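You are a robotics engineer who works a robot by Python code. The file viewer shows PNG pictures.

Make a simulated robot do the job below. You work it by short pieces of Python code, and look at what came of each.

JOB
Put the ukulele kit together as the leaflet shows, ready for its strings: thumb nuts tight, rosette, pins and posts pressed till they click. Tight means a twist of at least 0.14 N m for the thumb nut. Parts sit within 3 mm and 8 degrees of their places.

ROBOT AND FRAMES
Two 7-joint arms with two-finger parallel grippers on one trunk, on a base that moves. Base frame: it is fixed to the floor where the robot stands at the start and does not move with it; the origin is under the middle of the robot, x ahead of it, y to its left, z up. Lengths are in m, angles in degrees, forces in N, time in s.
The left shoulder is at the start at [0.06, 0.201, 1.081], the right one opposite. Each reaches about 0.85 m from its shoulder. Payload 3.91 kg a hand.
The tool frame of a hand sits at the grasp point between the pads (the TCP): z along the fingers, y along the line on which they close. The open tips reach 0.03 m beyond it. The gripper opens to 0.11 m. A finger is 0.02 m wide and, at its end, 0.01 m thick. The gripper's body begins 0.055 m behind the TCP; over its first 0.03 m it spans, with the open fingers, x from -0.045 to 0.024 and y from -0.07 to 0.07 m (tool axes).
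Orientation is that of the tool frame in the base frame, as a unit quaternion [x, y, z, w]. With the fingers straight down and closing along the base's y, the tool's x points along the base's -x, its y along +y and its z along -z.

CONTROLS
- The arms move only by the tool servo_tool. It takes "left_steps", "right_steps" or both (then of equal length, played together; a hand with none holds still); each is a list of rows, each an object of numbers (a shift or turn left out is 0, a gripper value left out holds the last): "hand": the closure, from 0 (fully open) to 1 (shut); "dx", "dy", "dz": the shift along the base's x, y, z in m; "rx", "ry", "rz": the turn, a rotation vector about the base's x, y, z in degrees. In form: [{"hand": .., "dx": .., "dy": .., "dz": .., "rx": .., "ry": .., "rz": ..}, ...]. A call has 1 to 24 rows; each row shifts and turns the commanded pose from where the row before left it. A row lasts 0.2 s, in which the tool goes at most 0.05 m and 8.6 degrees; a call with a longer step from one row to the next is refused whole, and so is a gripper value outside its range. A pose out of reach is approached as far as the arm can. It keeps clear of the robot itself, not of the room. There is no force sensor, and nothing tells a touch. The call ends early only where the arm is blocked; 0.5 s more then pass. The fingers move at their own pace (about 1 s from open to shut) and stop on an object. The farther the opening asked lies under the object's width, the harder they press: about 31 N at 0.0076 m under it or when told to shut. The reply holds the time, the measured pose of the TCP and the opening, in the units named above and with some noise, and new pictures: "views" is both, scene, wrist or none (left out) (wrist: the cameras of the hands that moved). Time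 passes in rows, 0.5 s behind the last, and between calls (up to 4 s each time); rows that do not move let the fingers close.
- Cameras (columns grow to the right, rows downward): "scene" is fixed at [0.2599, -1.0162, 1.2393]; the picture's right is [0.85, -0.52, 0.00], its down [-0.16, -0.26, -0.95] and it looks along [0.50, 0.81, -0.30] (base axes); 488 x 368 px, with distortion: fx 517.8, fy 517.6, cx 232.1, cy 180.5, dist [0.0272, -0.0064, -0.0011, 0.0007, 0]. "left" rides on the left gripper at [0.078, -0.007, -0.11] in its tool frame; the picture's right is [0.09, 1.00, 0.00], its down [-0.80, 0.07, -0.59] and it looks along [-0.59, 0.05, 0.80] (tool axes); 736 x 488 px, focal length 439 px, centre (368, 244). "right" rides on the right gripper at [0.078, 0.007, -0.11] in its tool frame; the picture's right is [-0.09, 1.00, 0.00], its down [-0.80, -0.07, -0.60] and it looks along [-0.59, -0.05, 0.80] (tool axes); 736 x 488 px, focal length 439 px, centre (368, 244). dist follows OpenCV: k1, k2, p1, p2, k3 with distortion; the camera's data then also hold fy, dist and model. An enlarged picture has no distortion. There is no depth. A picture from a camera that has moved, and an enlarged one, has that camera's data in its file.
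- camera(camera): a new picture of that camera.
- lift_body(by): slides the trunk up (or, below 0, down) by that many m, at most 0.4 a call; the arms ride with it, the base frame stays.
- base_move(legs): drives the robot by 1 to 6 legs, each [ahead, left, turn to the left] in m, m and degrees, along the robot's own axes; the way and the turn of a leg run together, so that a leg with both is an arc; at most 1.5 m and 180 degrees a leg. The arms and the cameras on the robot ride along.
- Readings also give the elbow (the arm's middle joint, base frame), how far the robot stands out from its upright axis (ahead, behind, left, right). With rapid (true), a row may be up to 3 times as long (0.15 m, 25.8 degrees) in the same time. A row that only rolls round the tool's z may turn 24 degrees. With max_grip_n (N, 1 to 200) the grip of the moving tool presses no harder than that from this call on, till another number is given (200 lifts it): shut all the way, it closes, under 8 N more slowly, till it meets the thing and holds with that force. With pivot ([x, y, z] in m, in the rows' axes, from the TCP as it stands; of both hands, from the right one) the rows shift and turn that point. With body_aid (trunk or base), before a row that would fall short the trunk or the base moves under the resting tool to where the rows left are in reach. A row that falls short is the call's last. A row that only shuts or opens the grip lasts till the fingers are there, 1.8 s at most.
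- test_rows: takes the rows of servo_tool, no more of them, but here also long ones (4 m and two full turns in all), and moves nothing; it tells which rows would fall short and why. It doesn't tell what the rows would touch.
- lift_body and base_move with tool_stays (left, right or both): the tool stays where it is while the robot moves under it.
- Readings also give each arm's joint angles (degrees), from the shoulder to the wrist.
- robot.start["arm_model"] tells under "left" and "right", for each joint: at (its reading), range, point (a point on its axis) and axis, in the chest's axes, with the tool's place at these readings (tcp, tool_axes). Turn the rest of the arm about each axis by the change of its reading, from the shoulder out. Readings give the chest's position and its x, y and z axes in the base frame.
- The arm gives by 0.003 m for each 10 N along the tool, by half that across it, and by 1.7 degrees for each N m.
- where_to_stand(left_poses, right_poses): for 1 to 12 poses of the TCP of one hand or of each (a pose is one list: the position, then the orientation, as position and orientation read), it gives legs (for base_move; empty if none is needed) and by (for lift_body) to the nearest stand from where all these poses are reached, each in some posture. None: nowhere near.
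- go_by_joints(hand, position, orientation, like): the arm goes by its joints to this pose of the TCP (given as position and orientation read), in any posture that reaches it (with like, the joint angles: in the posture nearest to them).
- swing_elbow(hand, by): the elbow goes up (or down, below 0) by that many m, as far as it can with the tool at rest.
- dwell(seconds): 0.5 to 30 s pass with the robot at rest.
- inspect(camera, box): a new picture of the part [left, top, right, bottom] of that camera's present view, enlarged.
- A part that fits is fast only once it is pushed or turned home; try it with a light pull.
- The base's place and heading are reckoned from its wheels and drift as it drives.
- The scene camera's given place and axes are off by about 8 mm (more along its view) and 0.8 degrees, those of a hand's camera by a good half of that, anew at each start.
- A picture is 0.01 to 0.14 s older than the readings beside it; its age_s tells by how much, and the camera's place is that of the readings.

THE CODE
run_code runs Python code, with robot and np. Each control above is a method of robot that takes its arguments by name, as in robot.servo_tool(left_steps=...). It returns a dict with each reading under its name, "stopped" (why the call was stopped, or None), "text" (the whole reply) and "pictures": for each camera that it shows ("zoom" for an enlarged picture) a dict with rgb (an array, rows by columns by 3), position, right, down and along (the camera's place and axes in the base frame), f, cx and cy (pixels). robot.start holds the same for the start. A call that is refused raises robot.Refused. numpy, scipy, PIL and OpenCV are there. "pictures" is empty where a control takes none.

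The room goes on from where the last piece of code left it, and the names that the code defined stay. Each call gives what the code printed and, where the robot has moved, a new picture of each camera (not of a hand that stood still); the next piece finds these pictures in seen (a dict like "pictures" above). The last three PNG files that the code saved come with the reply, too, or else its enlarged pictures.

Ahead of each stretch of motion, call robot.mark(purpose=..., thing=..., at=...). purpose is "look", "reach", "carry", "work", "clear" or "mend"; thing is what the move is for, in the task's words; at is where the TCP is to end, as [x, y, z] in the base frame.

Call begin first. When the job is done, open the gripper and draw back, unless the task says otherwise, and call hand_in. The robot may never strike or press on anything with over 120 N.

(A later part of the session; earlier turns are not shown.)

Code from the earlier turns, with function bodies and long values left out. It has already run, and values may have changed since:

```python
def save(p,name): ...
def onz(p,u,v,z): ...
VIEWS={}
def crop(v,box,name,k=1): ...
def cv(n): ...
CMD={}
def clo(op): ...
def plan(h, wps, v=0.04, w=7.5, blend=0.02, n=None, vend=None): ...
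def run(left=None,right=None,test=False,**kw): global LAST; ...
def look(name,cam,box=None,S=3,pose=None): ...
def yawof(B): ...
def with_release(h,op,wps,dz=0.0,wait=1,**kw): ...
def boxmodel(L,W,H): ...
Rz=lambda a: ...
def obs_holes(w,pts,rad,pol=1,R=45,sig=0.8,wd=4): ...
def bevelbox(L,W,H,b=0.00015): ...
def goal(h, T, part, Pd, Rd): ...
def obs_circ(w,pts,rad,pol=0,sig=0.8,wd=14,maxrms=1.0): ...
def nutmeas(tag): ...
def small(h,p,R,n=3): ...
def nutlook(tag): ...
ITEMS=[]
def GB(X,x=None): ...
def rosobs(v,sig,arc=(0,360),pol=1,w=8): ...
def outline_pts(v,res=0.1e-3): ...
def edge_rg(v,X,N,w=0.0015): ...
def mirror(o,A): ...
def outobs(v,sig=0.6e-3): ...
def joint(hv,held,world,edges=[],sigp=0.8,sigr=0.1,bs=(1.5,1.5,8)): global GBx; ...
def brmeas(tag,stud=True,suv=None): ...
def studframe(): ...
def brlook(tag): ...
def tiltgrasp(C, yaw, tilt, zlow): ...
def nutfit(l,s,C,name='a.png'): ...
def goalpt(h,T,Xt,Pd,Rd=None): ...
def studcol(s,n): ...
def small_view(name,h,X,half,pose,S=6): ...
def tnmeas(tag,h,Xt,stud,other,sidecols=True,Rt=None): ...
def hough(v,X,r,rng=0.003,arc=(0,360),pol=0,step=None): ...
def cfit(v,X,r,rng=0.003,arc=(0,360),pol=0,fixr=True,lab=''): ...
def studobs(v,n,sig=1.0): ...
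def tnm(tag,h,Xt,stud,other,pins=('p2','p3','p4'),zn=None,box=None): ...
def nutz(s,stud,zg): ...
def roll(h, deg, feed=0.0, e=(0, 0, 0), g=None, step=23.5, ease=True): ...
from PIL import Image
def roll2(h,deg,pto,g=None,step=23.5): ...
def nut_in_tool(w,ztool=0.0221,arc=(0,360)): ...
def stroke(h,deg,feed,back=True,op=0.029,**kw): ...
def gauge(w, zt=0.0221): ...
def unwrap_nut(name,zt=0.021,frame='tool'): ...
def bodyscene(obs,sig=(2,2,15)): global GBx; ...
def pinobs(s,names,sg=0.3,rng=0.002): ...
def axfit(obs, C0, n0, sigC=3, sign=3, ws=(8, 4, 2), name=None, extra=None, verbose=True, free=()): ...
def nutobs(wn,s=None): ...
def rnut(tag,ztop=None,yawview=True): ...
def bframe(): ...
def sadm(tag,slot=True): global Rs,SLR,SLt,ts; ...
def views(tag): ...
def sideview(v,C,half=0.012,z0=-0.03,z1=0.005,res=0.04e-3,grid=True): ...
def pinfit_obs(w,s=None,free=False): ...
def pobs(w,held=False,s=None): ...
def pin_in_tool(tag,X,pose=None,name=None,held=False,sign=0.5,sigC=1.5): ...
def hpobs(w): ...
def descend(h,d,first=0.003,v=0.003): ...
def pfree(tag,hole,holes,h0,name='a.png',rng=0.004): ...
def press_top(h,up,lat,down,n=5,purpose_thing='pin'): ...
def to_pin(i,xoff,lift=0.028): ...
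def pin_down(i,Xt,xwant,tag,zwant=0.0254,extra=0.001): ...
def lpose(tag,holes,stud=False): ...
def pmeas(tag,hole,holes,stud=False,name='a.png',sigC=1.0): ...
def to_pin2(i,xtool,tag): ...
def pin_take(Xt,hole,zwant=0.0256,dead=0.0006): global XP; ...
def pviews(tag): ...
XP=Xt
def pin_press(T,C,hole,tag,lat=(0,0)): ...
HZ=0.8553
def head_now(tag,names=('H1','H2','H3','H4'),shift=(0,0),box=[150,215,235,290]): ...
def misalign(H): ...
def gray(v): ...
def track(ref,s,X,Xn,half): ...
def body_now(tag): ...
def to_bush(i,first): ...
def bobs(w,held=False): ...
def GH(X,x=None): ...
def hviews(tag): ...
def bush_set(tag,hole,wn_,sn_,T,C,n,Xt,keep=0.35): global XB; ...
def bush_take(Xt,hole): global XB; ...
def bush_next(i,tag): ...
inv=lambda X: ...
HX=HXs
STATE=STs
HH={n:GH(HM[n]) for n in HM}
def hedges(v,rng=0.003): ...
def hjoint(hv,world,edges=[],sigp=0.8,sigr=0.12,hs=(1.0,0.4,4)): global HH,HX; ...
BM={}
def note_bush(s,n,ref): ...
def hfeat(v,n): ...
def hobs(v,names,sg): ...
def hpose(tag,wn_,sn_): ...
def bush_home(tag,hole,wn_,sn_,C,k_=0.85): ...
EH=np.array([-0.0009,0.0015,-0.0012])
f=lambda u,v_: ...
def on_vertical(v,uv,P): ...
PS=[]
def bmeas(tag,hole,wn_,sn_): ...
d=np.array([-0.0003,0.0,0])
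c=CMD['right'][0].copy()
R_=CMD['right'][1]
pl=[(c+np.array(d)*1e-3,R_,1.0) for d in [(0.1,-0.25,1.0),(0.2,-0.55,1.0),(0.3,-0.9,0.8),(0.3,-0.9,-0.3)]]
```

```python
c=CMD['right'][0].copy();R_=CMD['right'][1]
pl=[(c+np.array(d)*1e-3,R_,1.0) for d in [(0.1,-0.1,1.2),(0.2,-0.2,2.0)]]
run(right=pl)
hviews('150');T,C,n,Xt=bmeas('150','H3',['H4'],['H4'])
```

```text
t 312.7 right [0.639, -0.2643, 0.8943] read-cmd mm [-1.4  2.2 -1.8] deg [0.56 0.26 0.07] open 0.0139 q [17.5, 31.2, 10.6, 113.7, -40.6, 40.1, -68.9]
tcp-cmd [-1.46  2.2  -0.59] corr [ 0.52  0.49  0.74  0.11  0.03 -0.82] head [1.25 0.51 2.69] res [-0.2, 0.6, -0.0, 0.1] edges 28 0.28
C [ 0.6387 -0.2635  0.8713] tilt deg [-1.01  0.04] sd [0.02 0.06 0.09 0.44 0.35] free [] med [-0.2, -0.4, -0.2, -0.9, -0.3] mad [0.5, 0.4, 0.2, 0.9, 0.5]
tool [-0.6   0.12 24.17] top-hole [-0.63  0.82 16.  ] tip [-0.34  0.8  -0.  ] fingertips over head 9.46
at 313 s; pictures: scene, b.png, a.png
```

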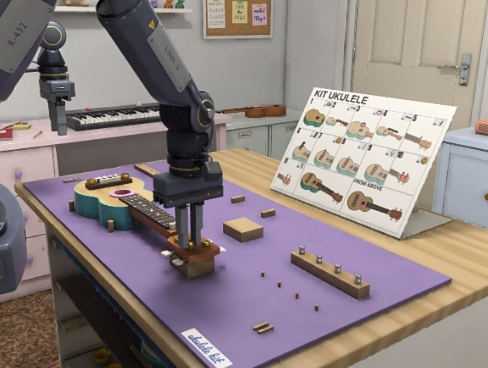

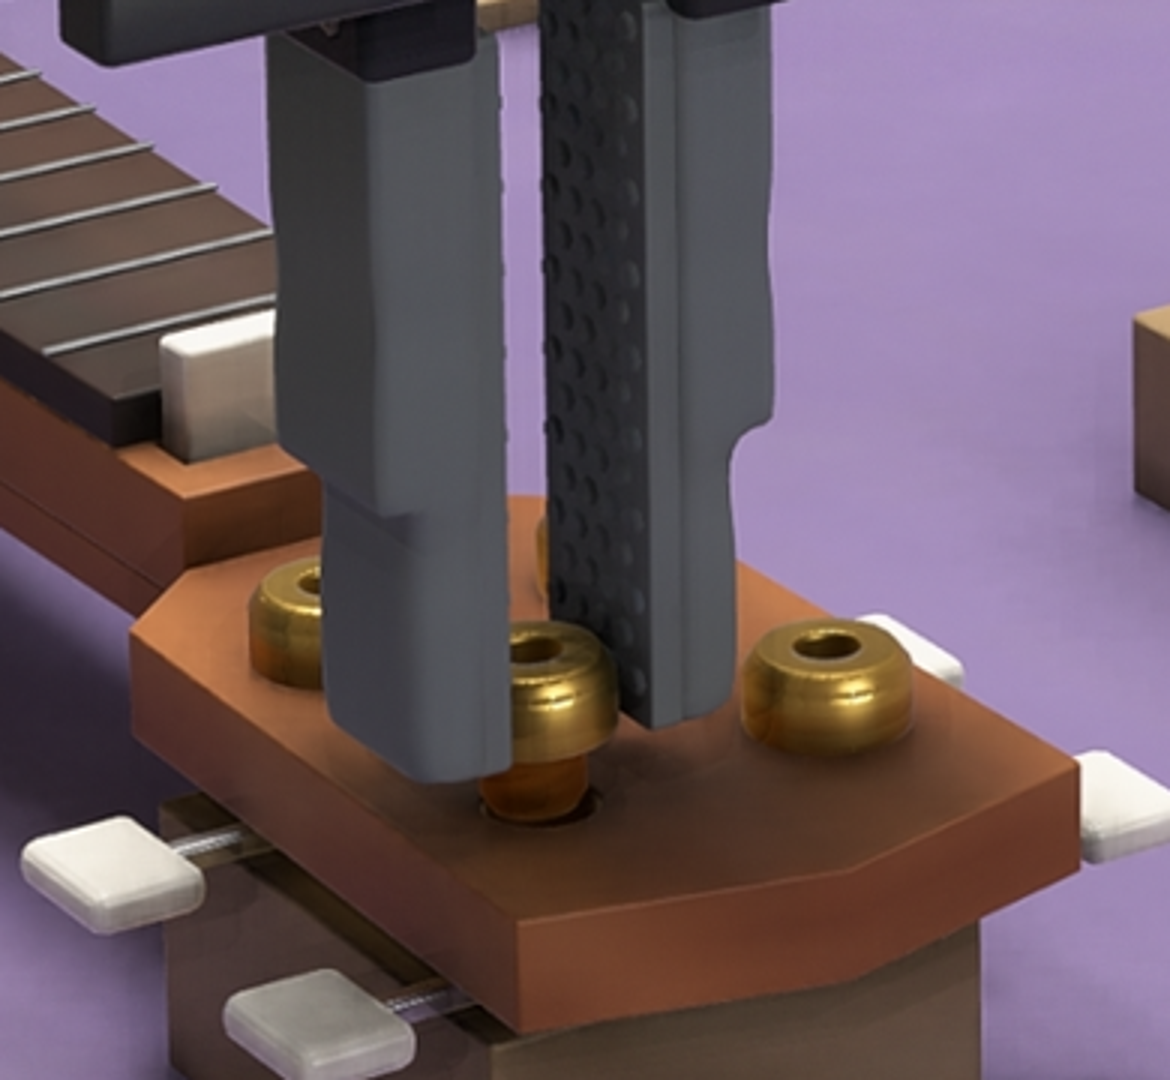

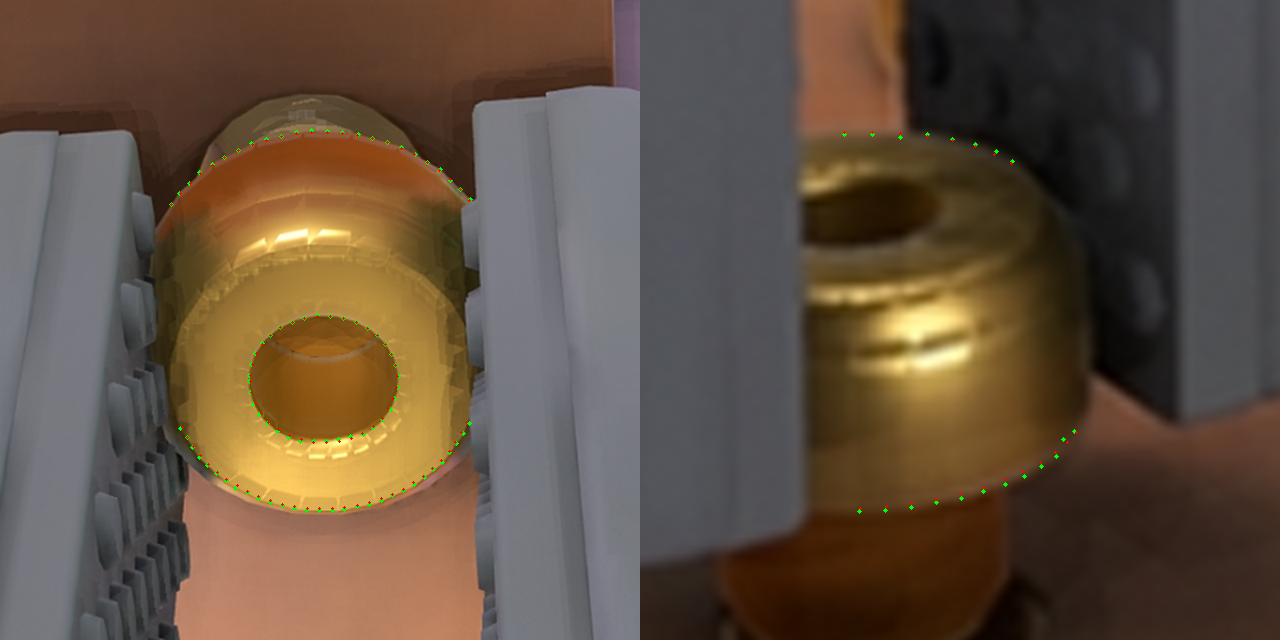

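```python
c=CMD['right'][0].copy();R_=CMD['right'][1]
pl=[(c+np.array(d)*1e-3,R_,1.0) for d in [(0.15,-0.3,-0.1),(0.3,-0.55,-0.25),(0.4,-0.8,-0.4)]]
run(right=pl)
hviews('151');T,C,n,Xt=bmeas('151','H3',['H4'],['H4'])
```

```text
t 313.4 right [0.6388, -0.2662, 0.8937] read-cmd mm [-2.   1.1 -2. ] deg [0.48 0.17 0.07] open 0.0139 q [17.5, 31.2, 10.4, 113.8, -40.9, 39.9, -68.8]
tcp-cmd [-1.73  1.98 -1.  ] corr [ 0.9   0.39  0.92  0.06 -0.17 -0.58] head [1.31 0.45 3.01] res [-0.3, 0.8, -0.1, 0.1] edges 28 0.26
C [ 0.6388 -0.2646  0.8705] tilt deg [-1.15  0.05] sd [0.02 0.06 0.09 0.43 0.34] free [] med [-0.2, -0.4, -0.3, -0.8, -0.4] mad [0.5, 0.4, 0.3, 0.8, 0.5]
tool [-0.59  0.12 24.15] top-hole [-0.52 -0.18 15.21] tip [-0.2  -0.19 -0.78] fingertips over head 8.66
at 313 s; pictures: scene, b.png, a.png
```

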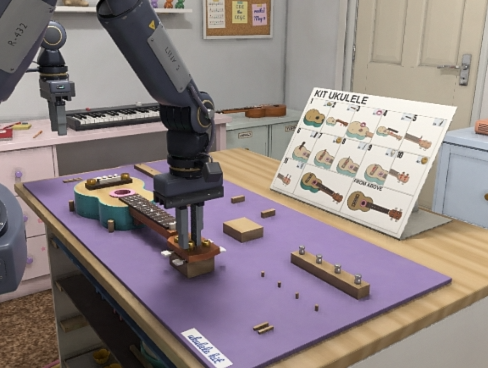

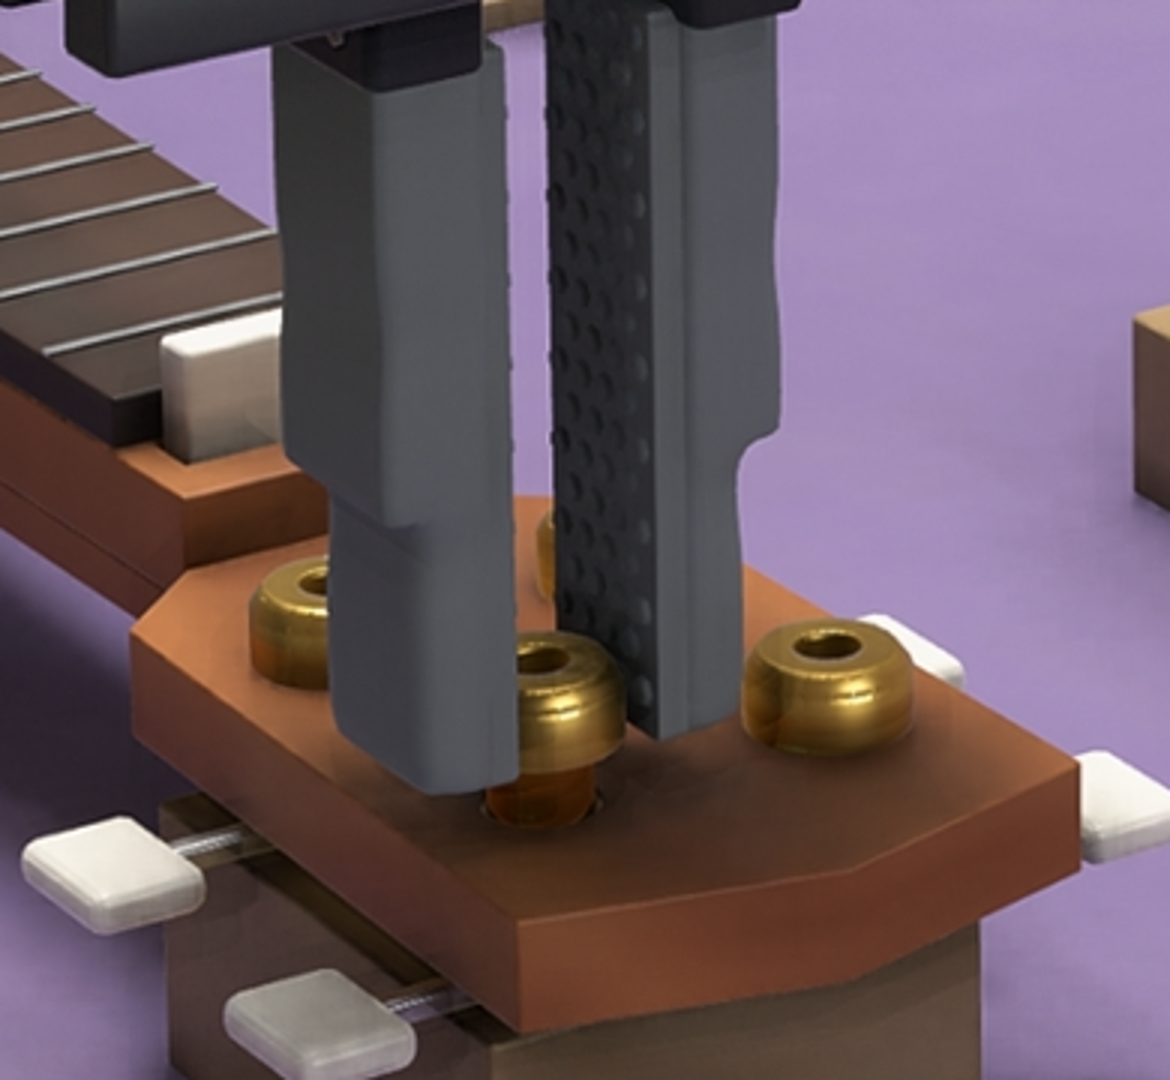

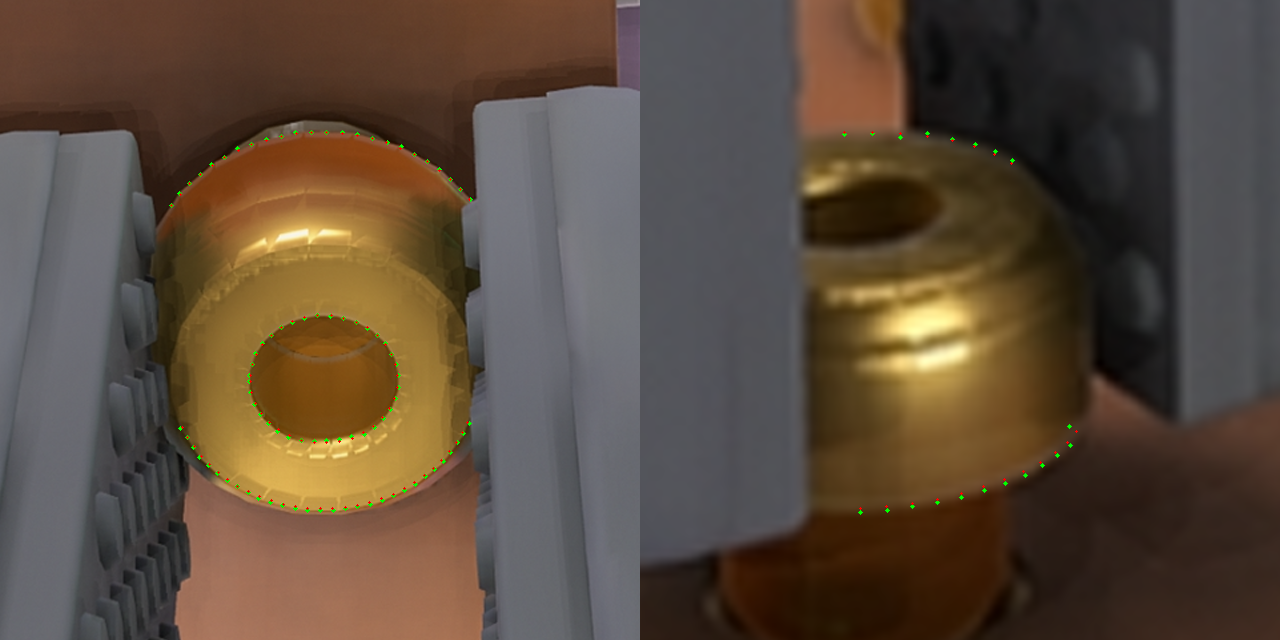

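```python
c=CMD['right'][0].copy();R_=CMD['right'][1]
pl=[(c+np.array(d)*1e-3,R_,1.0) for d in [(0,0.1,-1.5),(-0.1,0.4,-4),(-0.2,0.6,-7),(-0.2,0.6,-10)]]
robot.mark(purpose='work',thing='bushing',at=[float(x) for x in c-[0,0,0.007]]);run(right=pl)
hviews('152');T,C,n,Xt=bmeas('152','H3',['H4'],['H4'])
```

```text
t 314.6 right [0.6386, -0.266, 0.887] read-cmd mm [-2.   0.7  1.3] deg [ 0.16  0.17 -0.1 ] open 0.0139 q [17.2, 32.4, 9.7, 113.8, -41.8, 38.9, -67.9]
tcp-cmd [-2.    1.52  1.96] corr [ 0.46  0.94  0.79  0.26 -0.14  0.1 ] head [ 1.5  -0.16  2.8 ] res [-0.5, 0.3, -0.3, -0.8] edges 27 0.15
C [ 0.6384 -0.2648  0.8641] tilt deg [-0.4   0.09] sd [0.02 0.08 0.14 0.45 0.35] free [] med [-0.2, -0.1, 0.1, 1.0, 2.4] mad [0.3, 0.1, 0.2, 1.3, 2.4]
tool [-0.32  0.09 23.54] top-hole [-1.13  0.2   8.78] tip [-1.01  0.17 -7.22] fingertips over head 1.62
at 315 s; pictures: scene, right, b.png, a.png
```

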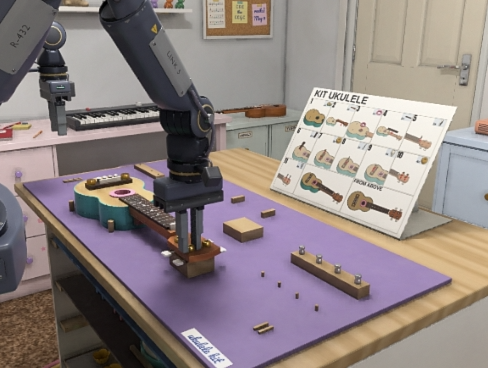

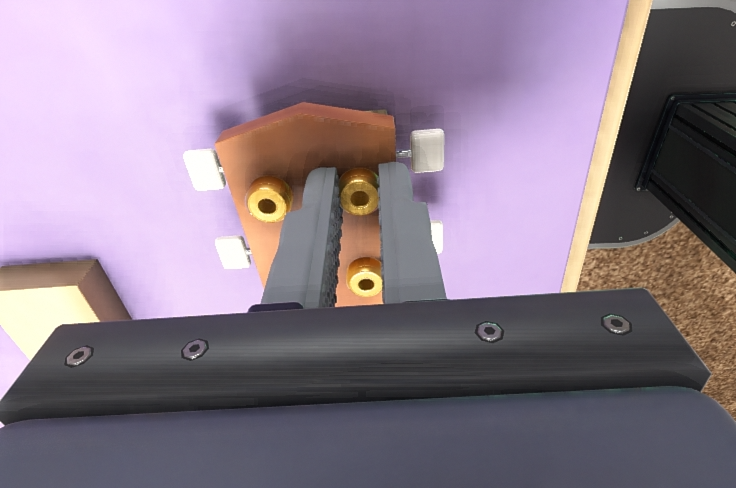

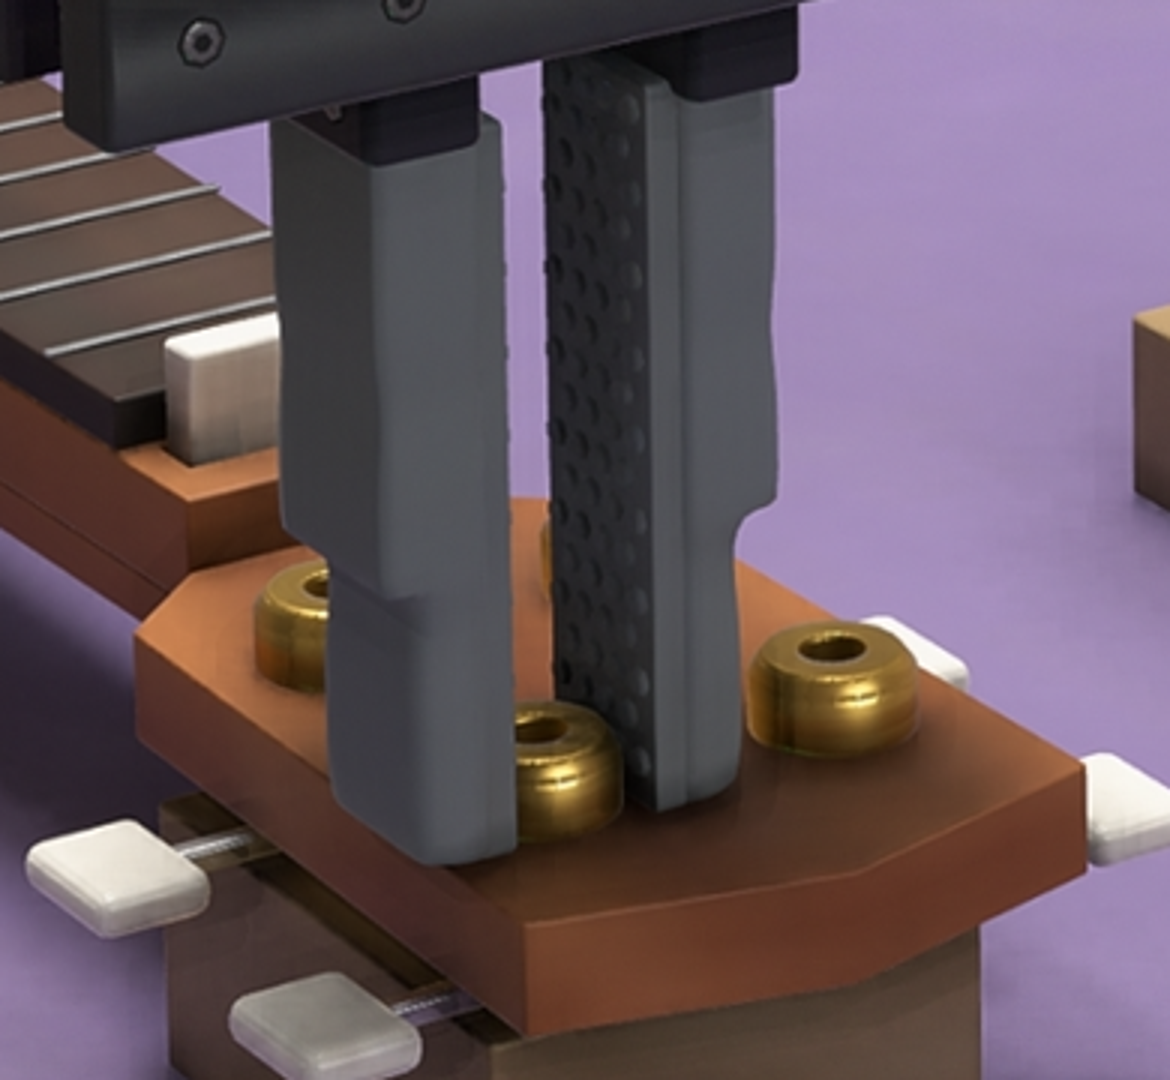

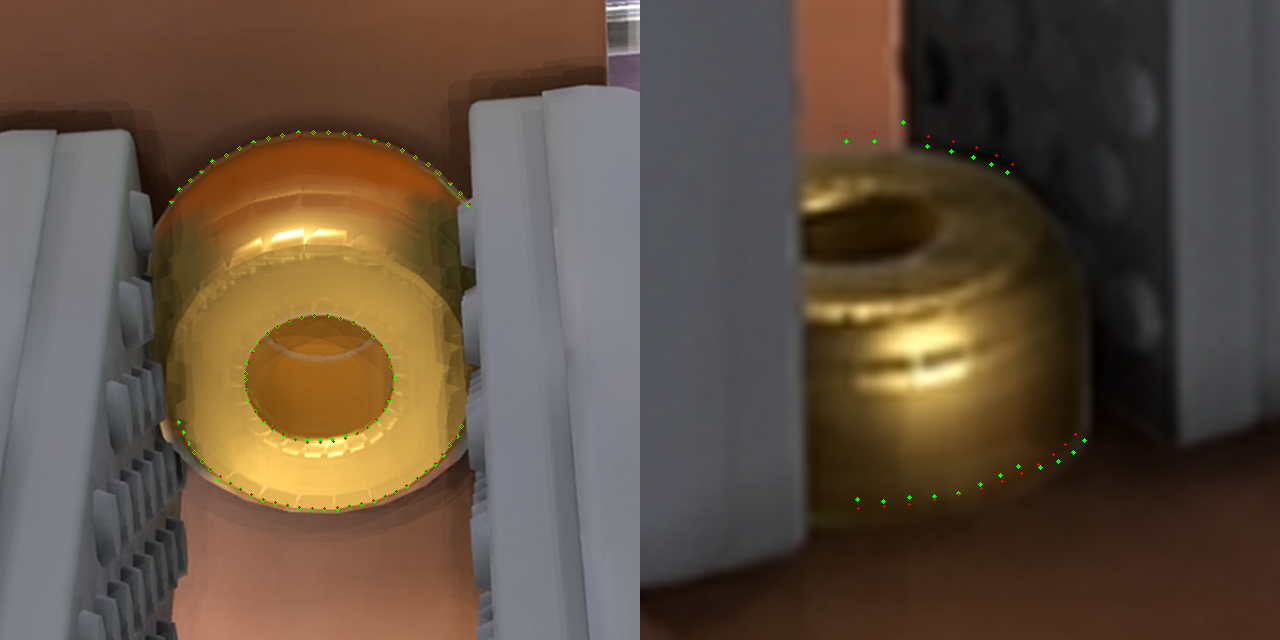

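```python
STATE['H3']='bush';PZ=0.0177;ERP=np.array([-0.0015,0.0012,-0.0026])
for X in PS: X[2]=0.8433
def to_post(i,c,op0):
    g=PS[i]+[0,0,PZ]-ERP
    pl=plan('right',[(c+[0,0,0.034],None,op0),(g+[-0.025,0.02,0.048],None,0.022),(g+[0,0,0.032],None,0.022),(g+[0,0,0.014],None,0.022)],blend=0.012)
    pl+=[(g+[0,0,0.006],)+pl[-1][1:],(g,)+pl[-1][1:]]
    run(right=pl,test=True);robot.mark(purpose='reach',thing='post',at=[float(x) for x in g]);run(right=pl)
c=CMD['right'][0].copy()
robot.mark(purpose='clear',thing='bushing',at=[float(x) for x in c+[0,0,0.03]])
run(right=[(c+[0,0,0.003],CMD['right'][1],1.0),(c+[0,0,0.003],CMD['right'][1],clo(0.0225))])
to_post(0,c,0.0225)
w=cv(look('R153','right',[310,150,410,250],6));save(w,'a.png')
s=cv(look('S153','scene',[160,205,225,265],6));crop(s,[0,0,390,360],'b.png',3)
s=cv(look('S153p','scene',[280,225,340,285],6));crop(s,[0,0,360,360],'c.png',3)
```

```text
t 315.5 right [0.6379, -0.2654, 0.8871] read-cmd mm [-2.7  1.3 -1.6] deg [ 0.15  0.33 -0.1 ] open 0.0229 q [17.1, 32.2, 9.8, 113.8, -41.7, 39.1, -67.9]
11 every row is in reach
t 318.0 right [0.8332, -0.3361, 0.862] read-cmd mm [-0.6  0.5 -1.6] deg [ 0.15  0.33 -0.1 ] open 0.0229 q [20.4, 58.5, 13.9, 61.1, -36.0, 61.5, -88.7]
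at 318 s; pictures: scene, right, a.png, b.png, c.png
```

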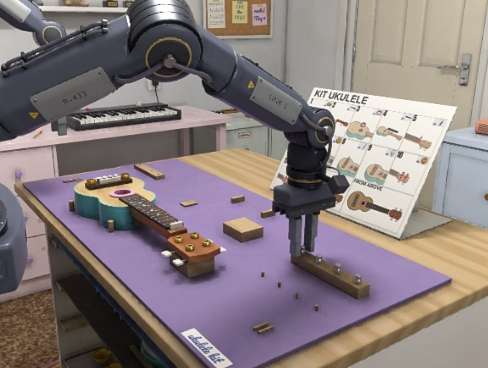

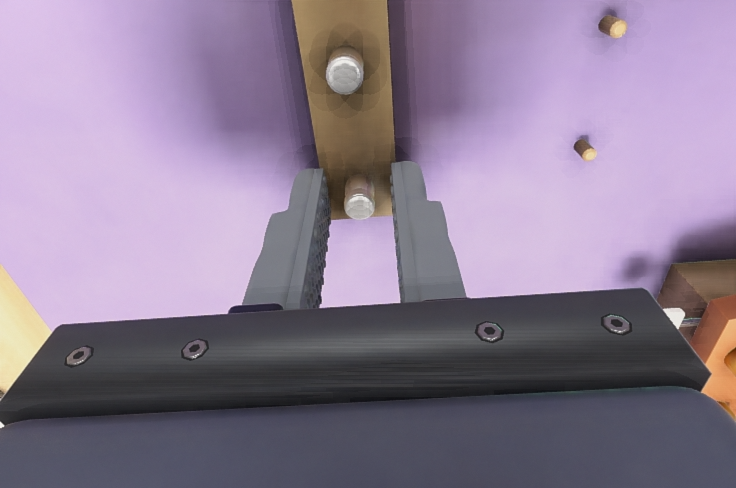

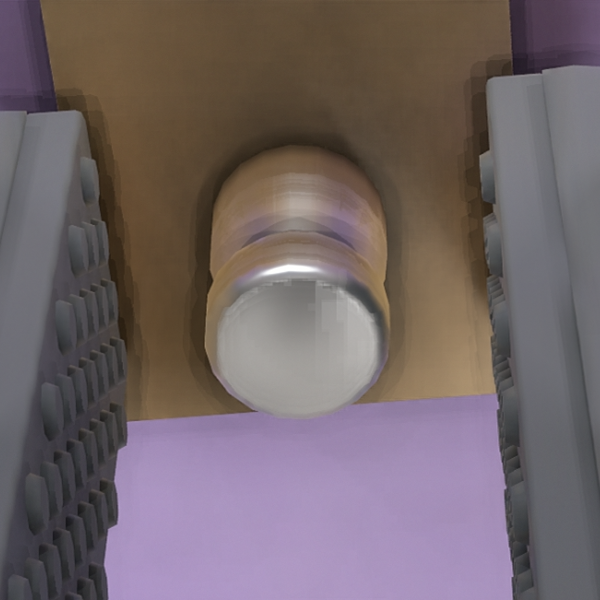

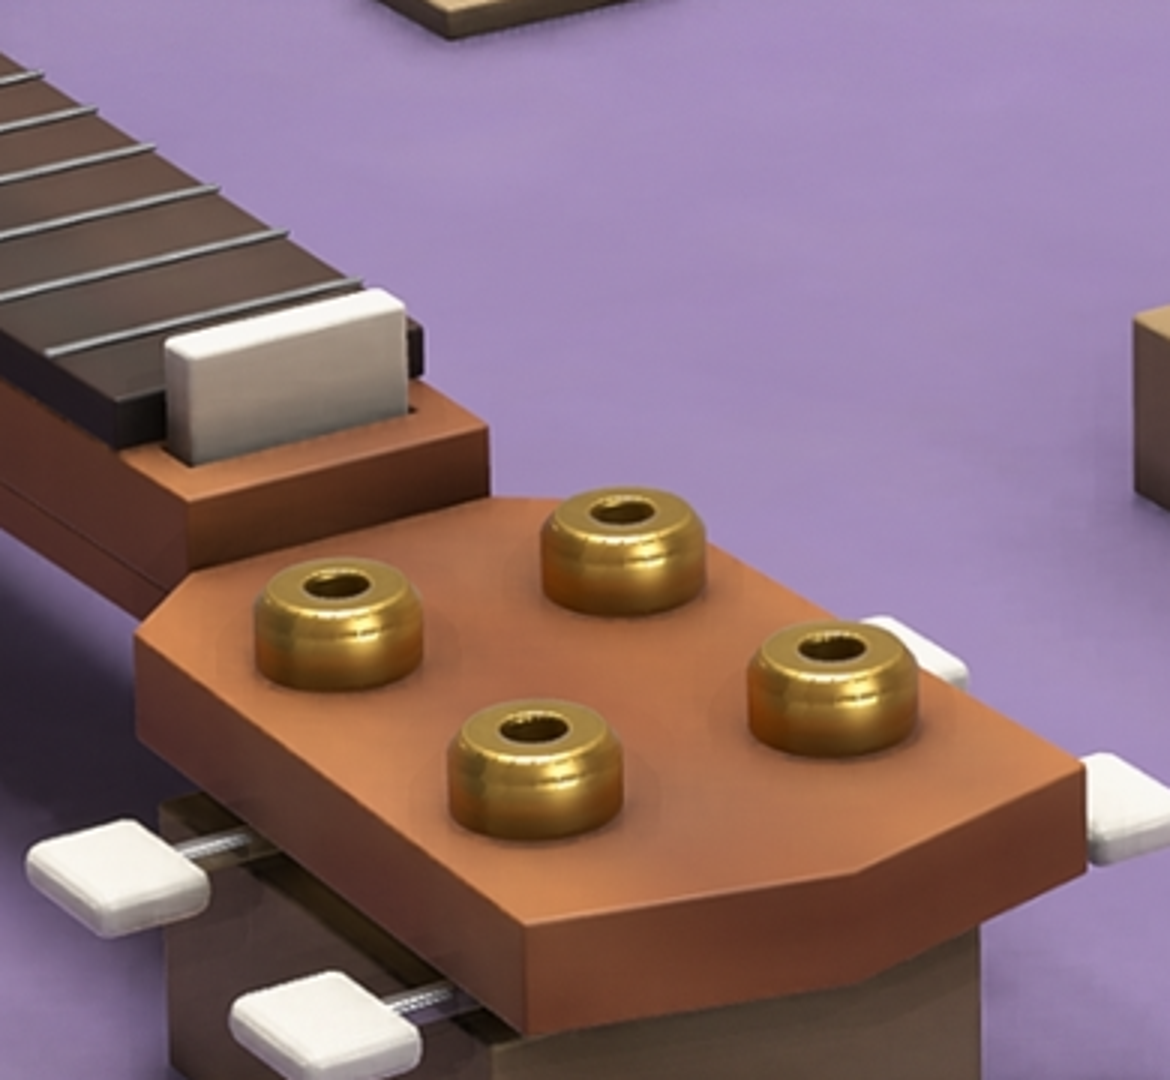

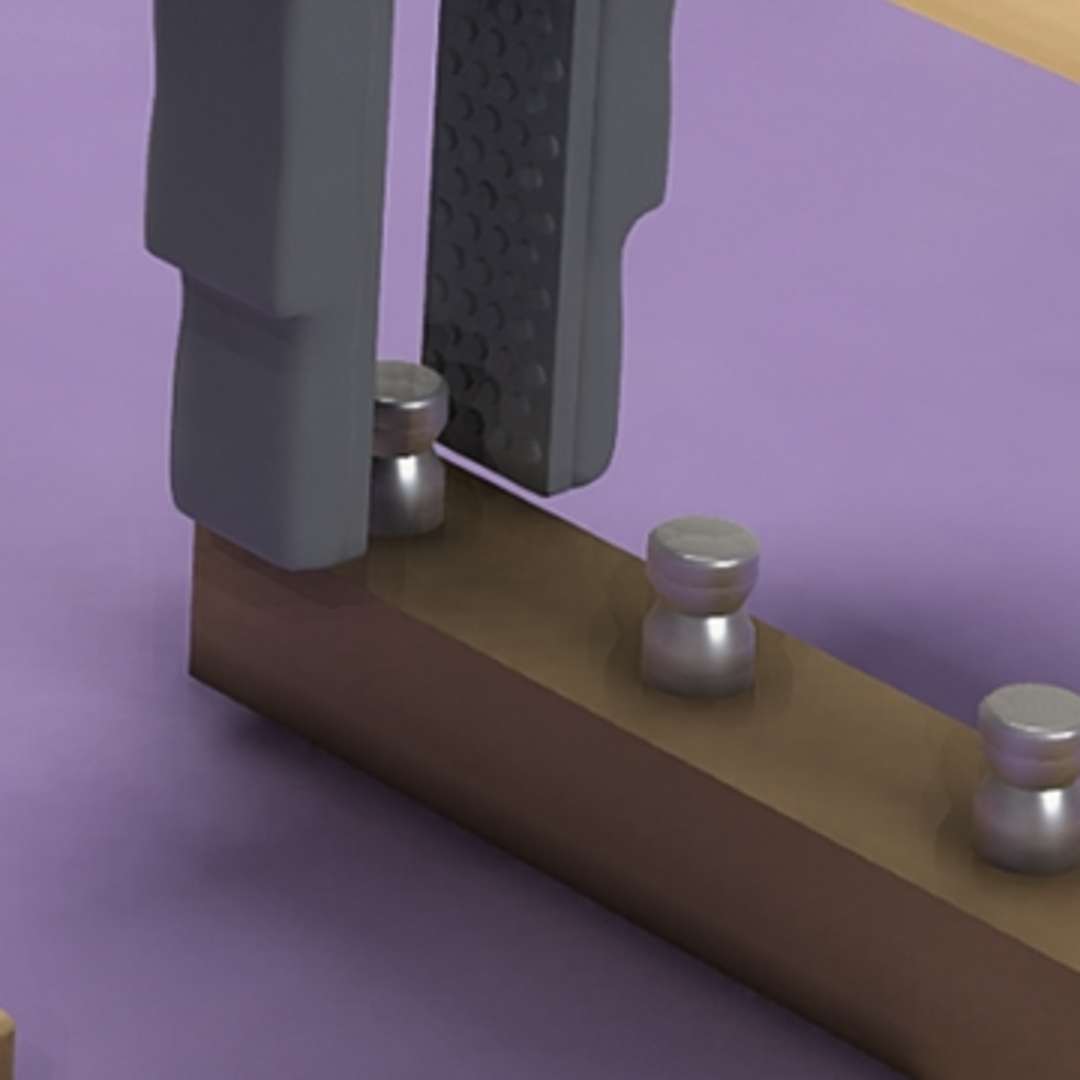

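```python
import inspect as _i
w=cv('R153'); Image.fromarray(w['rgb']).save('a.png')
s=cv('S153p'); Image.fromarray(s['rgb']).save('b.png')
s=cv('S153'); crop(s,[0,0,390,360],'c.png',3)
```

```text
at 318 s; pictures: a.png, b.png, c.png
```

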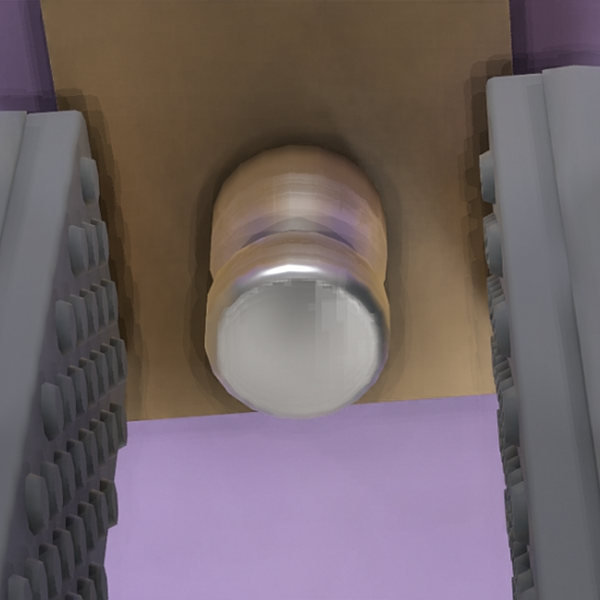

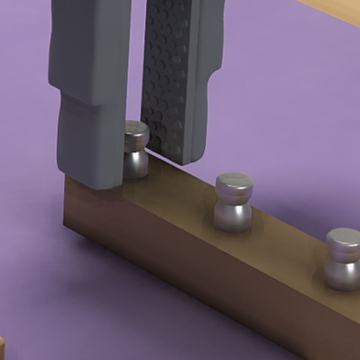

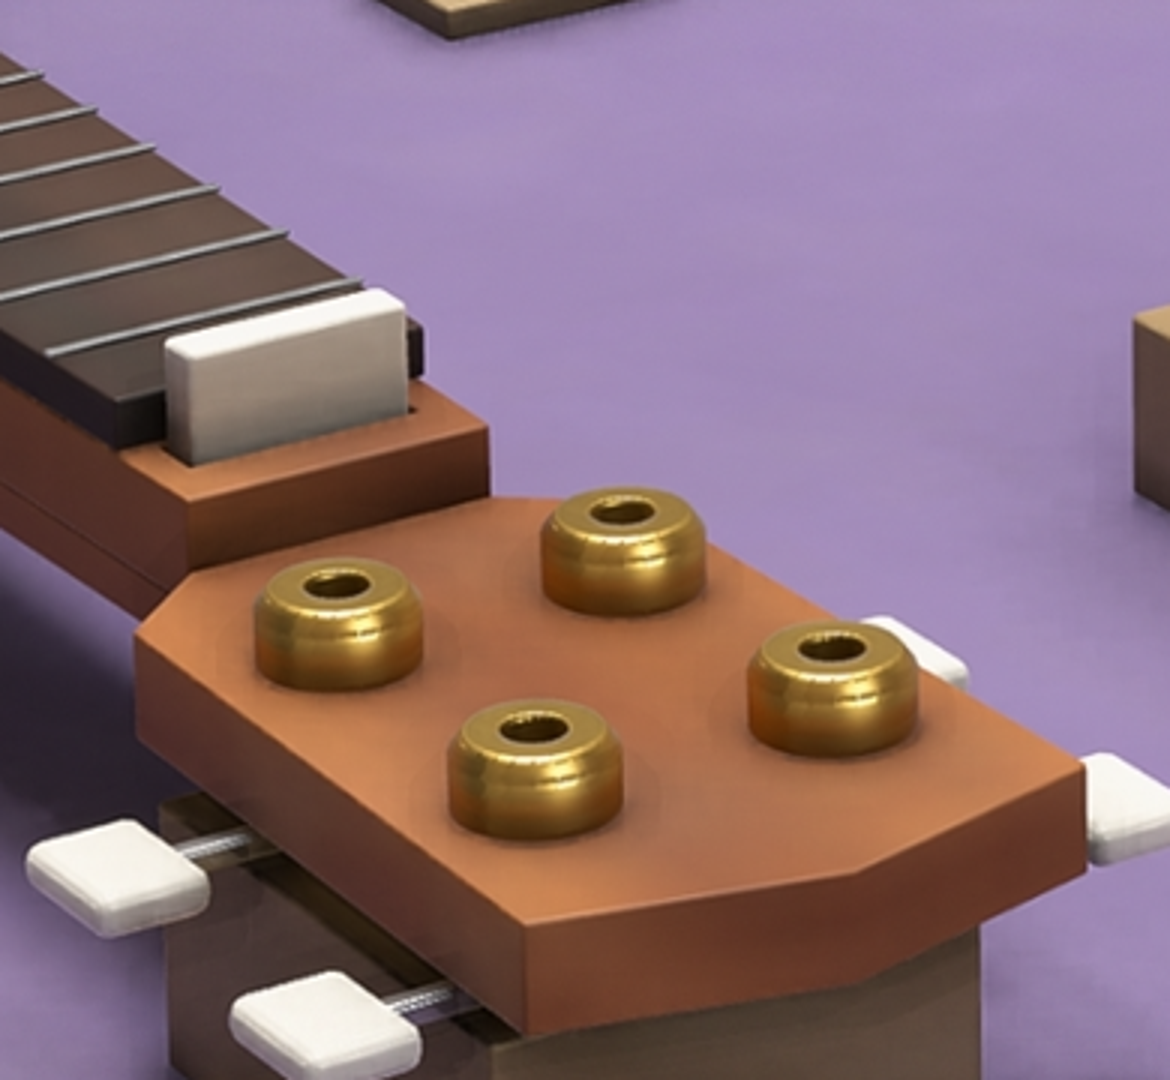

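```python
s=cv('S153');note_bush(s,'H3',['H1','H2','H4'])
w=cv('R153');p,R=w['tcp']
def pobs(w,held=False):
    o=[dict(v=w,r=0.0051,h=-0.0003,arc=(20,160),n=24,id='top'),dict(v=w,r=0.0054,h=-0.0151,arc=(225,315),n=20,id='bot')]
    if not held: o+=[dict(v=w,r=0.0054,h=(-0.003,-0.001),side=1,n=6),dict(v=w,r=0.0054,h=(-0.003,-0.001),side=-1,n=6),dict(v=w,r=0.0054,h=(-0.014,-0.010),side=1,n=6),dict(v=w,r=0.0054,h=(-0.014,-0.010),side=-1,n=6)]
    return o
C0=onz(w,301,346,PS[0][2]);print(C0,(R.T@(C0-p)*1000).round(2))
C,n=axfit(pobs(w),C0,[0,0,1],sigC=1,sign=0.4,name='a.png',free=(('top','r'),));Xt=R.T@(C-p);print((Xt*1000).round(2),((p-CMD['right'][0])*1000).round(2))
sp=cv('S153p');Image.fromarray(np.hstack([sideview(sp,PS[i],z0=-0.02) for i in (1,2)])).save('b.png')
```

```text
H3 [-0.81  0.77  7.9 ] head off [ 0.01 -0.06  0.  ]
[ 0.8326 -0.3352  0.8433] [-0.74  0.3  18.1 ]
C [ 0.8328 -0.3357  0.8443] tilt deg [ 0.01 -0.23] sd [0.03 0.27 0.49 0.17 0.37 0.07] free [0.06] med [0.3, 0.2, -0.2, -1.2, -0.2, -0.9] mad [0.5, 0.3, 0.2, 1.2, 0.2, 0.9]
[-0.28  0.09 17.1 ] [-0.8   0.61 -2.21]
at 318 s; pictures: a.png, b.png
```

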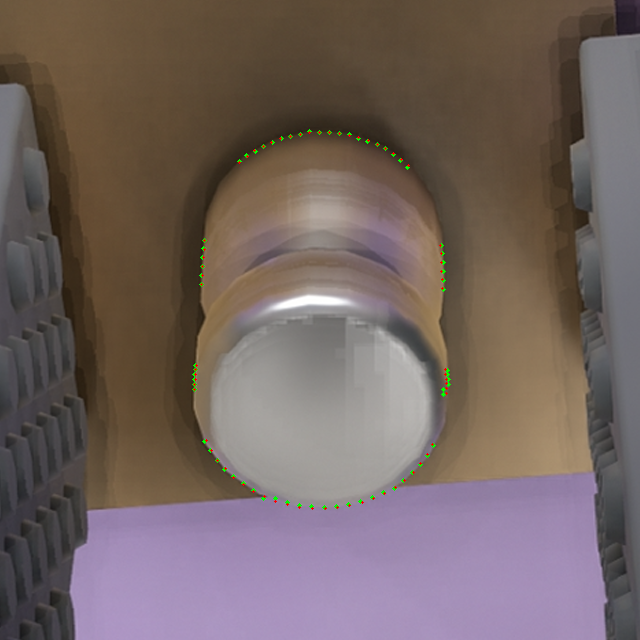

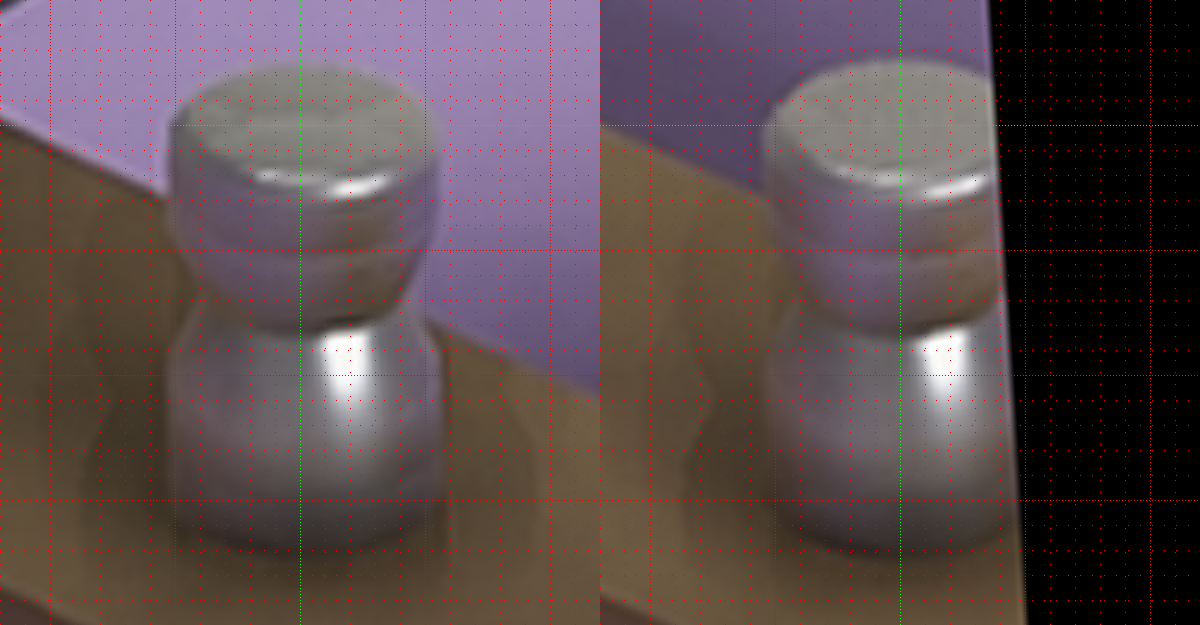

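```python
PH=0.0151;PL=0.019
def post_take(Xt,hole,gap=0.002,via=None):
    global XP
    c,R_,g_=CMD['right'];dz=PZ-Xt[2];dz=dz*0.8 if abs(dz)>0.0008 else 0;dy=Xt[1]*0.8 if abs(Xt[1])>0.0005 else 0
    g=c+R_.apply([0,dy,0])+[0,0,dz]
    run(right=([(g,R_,g_)] if dz or dy else [])+[(g,R_,1.0)])
    XP=np.array([Xt[0],0,Xt[2]+dz])
    hov=GH(BM[hole])+[0,0,gap+PL+PH]-R_.apply(XP)-EH
    d=g-hov;d[2]=0;d/=np.linalg.norm(d)
    pl=[(g+[0,0,0.004],R_,1.0),(g+[0,0,0.014],R_,1.0),(g+[0,0,0.026],R_,1.0)];old=CMD['right'];CMD['right']=list(pl[-1])
    up=via or 0.014
    pl+=plan('right',[(g+[0,0,0.036],None,None),(np.r_[g[:2]-d[:2]*0.025,hov[2]+up-0.004],None,None),(hov+d*0.025+[0,0,up+0.004],None,None),(hov+[0,0,up],None,None),(hov+[0,0,0.004],None,None)],blend=0.012)+[(hov,R_,1.0)];CMD['right']=old
    run(right=pl,test=True);robot.mark(purpose='carry',thing='post',at=[float(x) for x in hov]);run(right=pl)
post_take(np.array([-0.0004,0.0001,0.0174]),'H2')
def pviews(tag):
    look('R'+tag,'right',[150,0,600,300],3);look('R'+tag+'n','right',[310,135,410,235],6,pose='R'+tag);s=cv(look('S'+tag,'scene',[160,200,225,260],6));crop(s,[0,0,390,360],'b.png',3)
pviews('154');Image.fromarray(VIEWS['R154']['rgb']).save('a.png');Image.fromarray(VIEWS['R154n']['rgb']).save('c.png')
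```

```text
t 318.8 right [0.8327, -0.3358, 0.8606] read-cmd mm [-1.1  0.8 -3. ] deg [ 0.15  0.33 -0.01] open 0.0095 q [20.4, 58.6, 13.9, 61.1, -36.0, 61.6, -88.7]
12 every row is in reach
t 321.5 right [0.6709, -0.221, 0.9157] read-cmd mm [-1.1  2.  -2.2] deg [ 0.23  0.41 -0.01] open 0.0095 q [10.9, 33.8, 12.8, 107.7, -38.6, 46.4, -64.2]
at 322 s; pictures: scene, right, b.png, a.png, c.png
```

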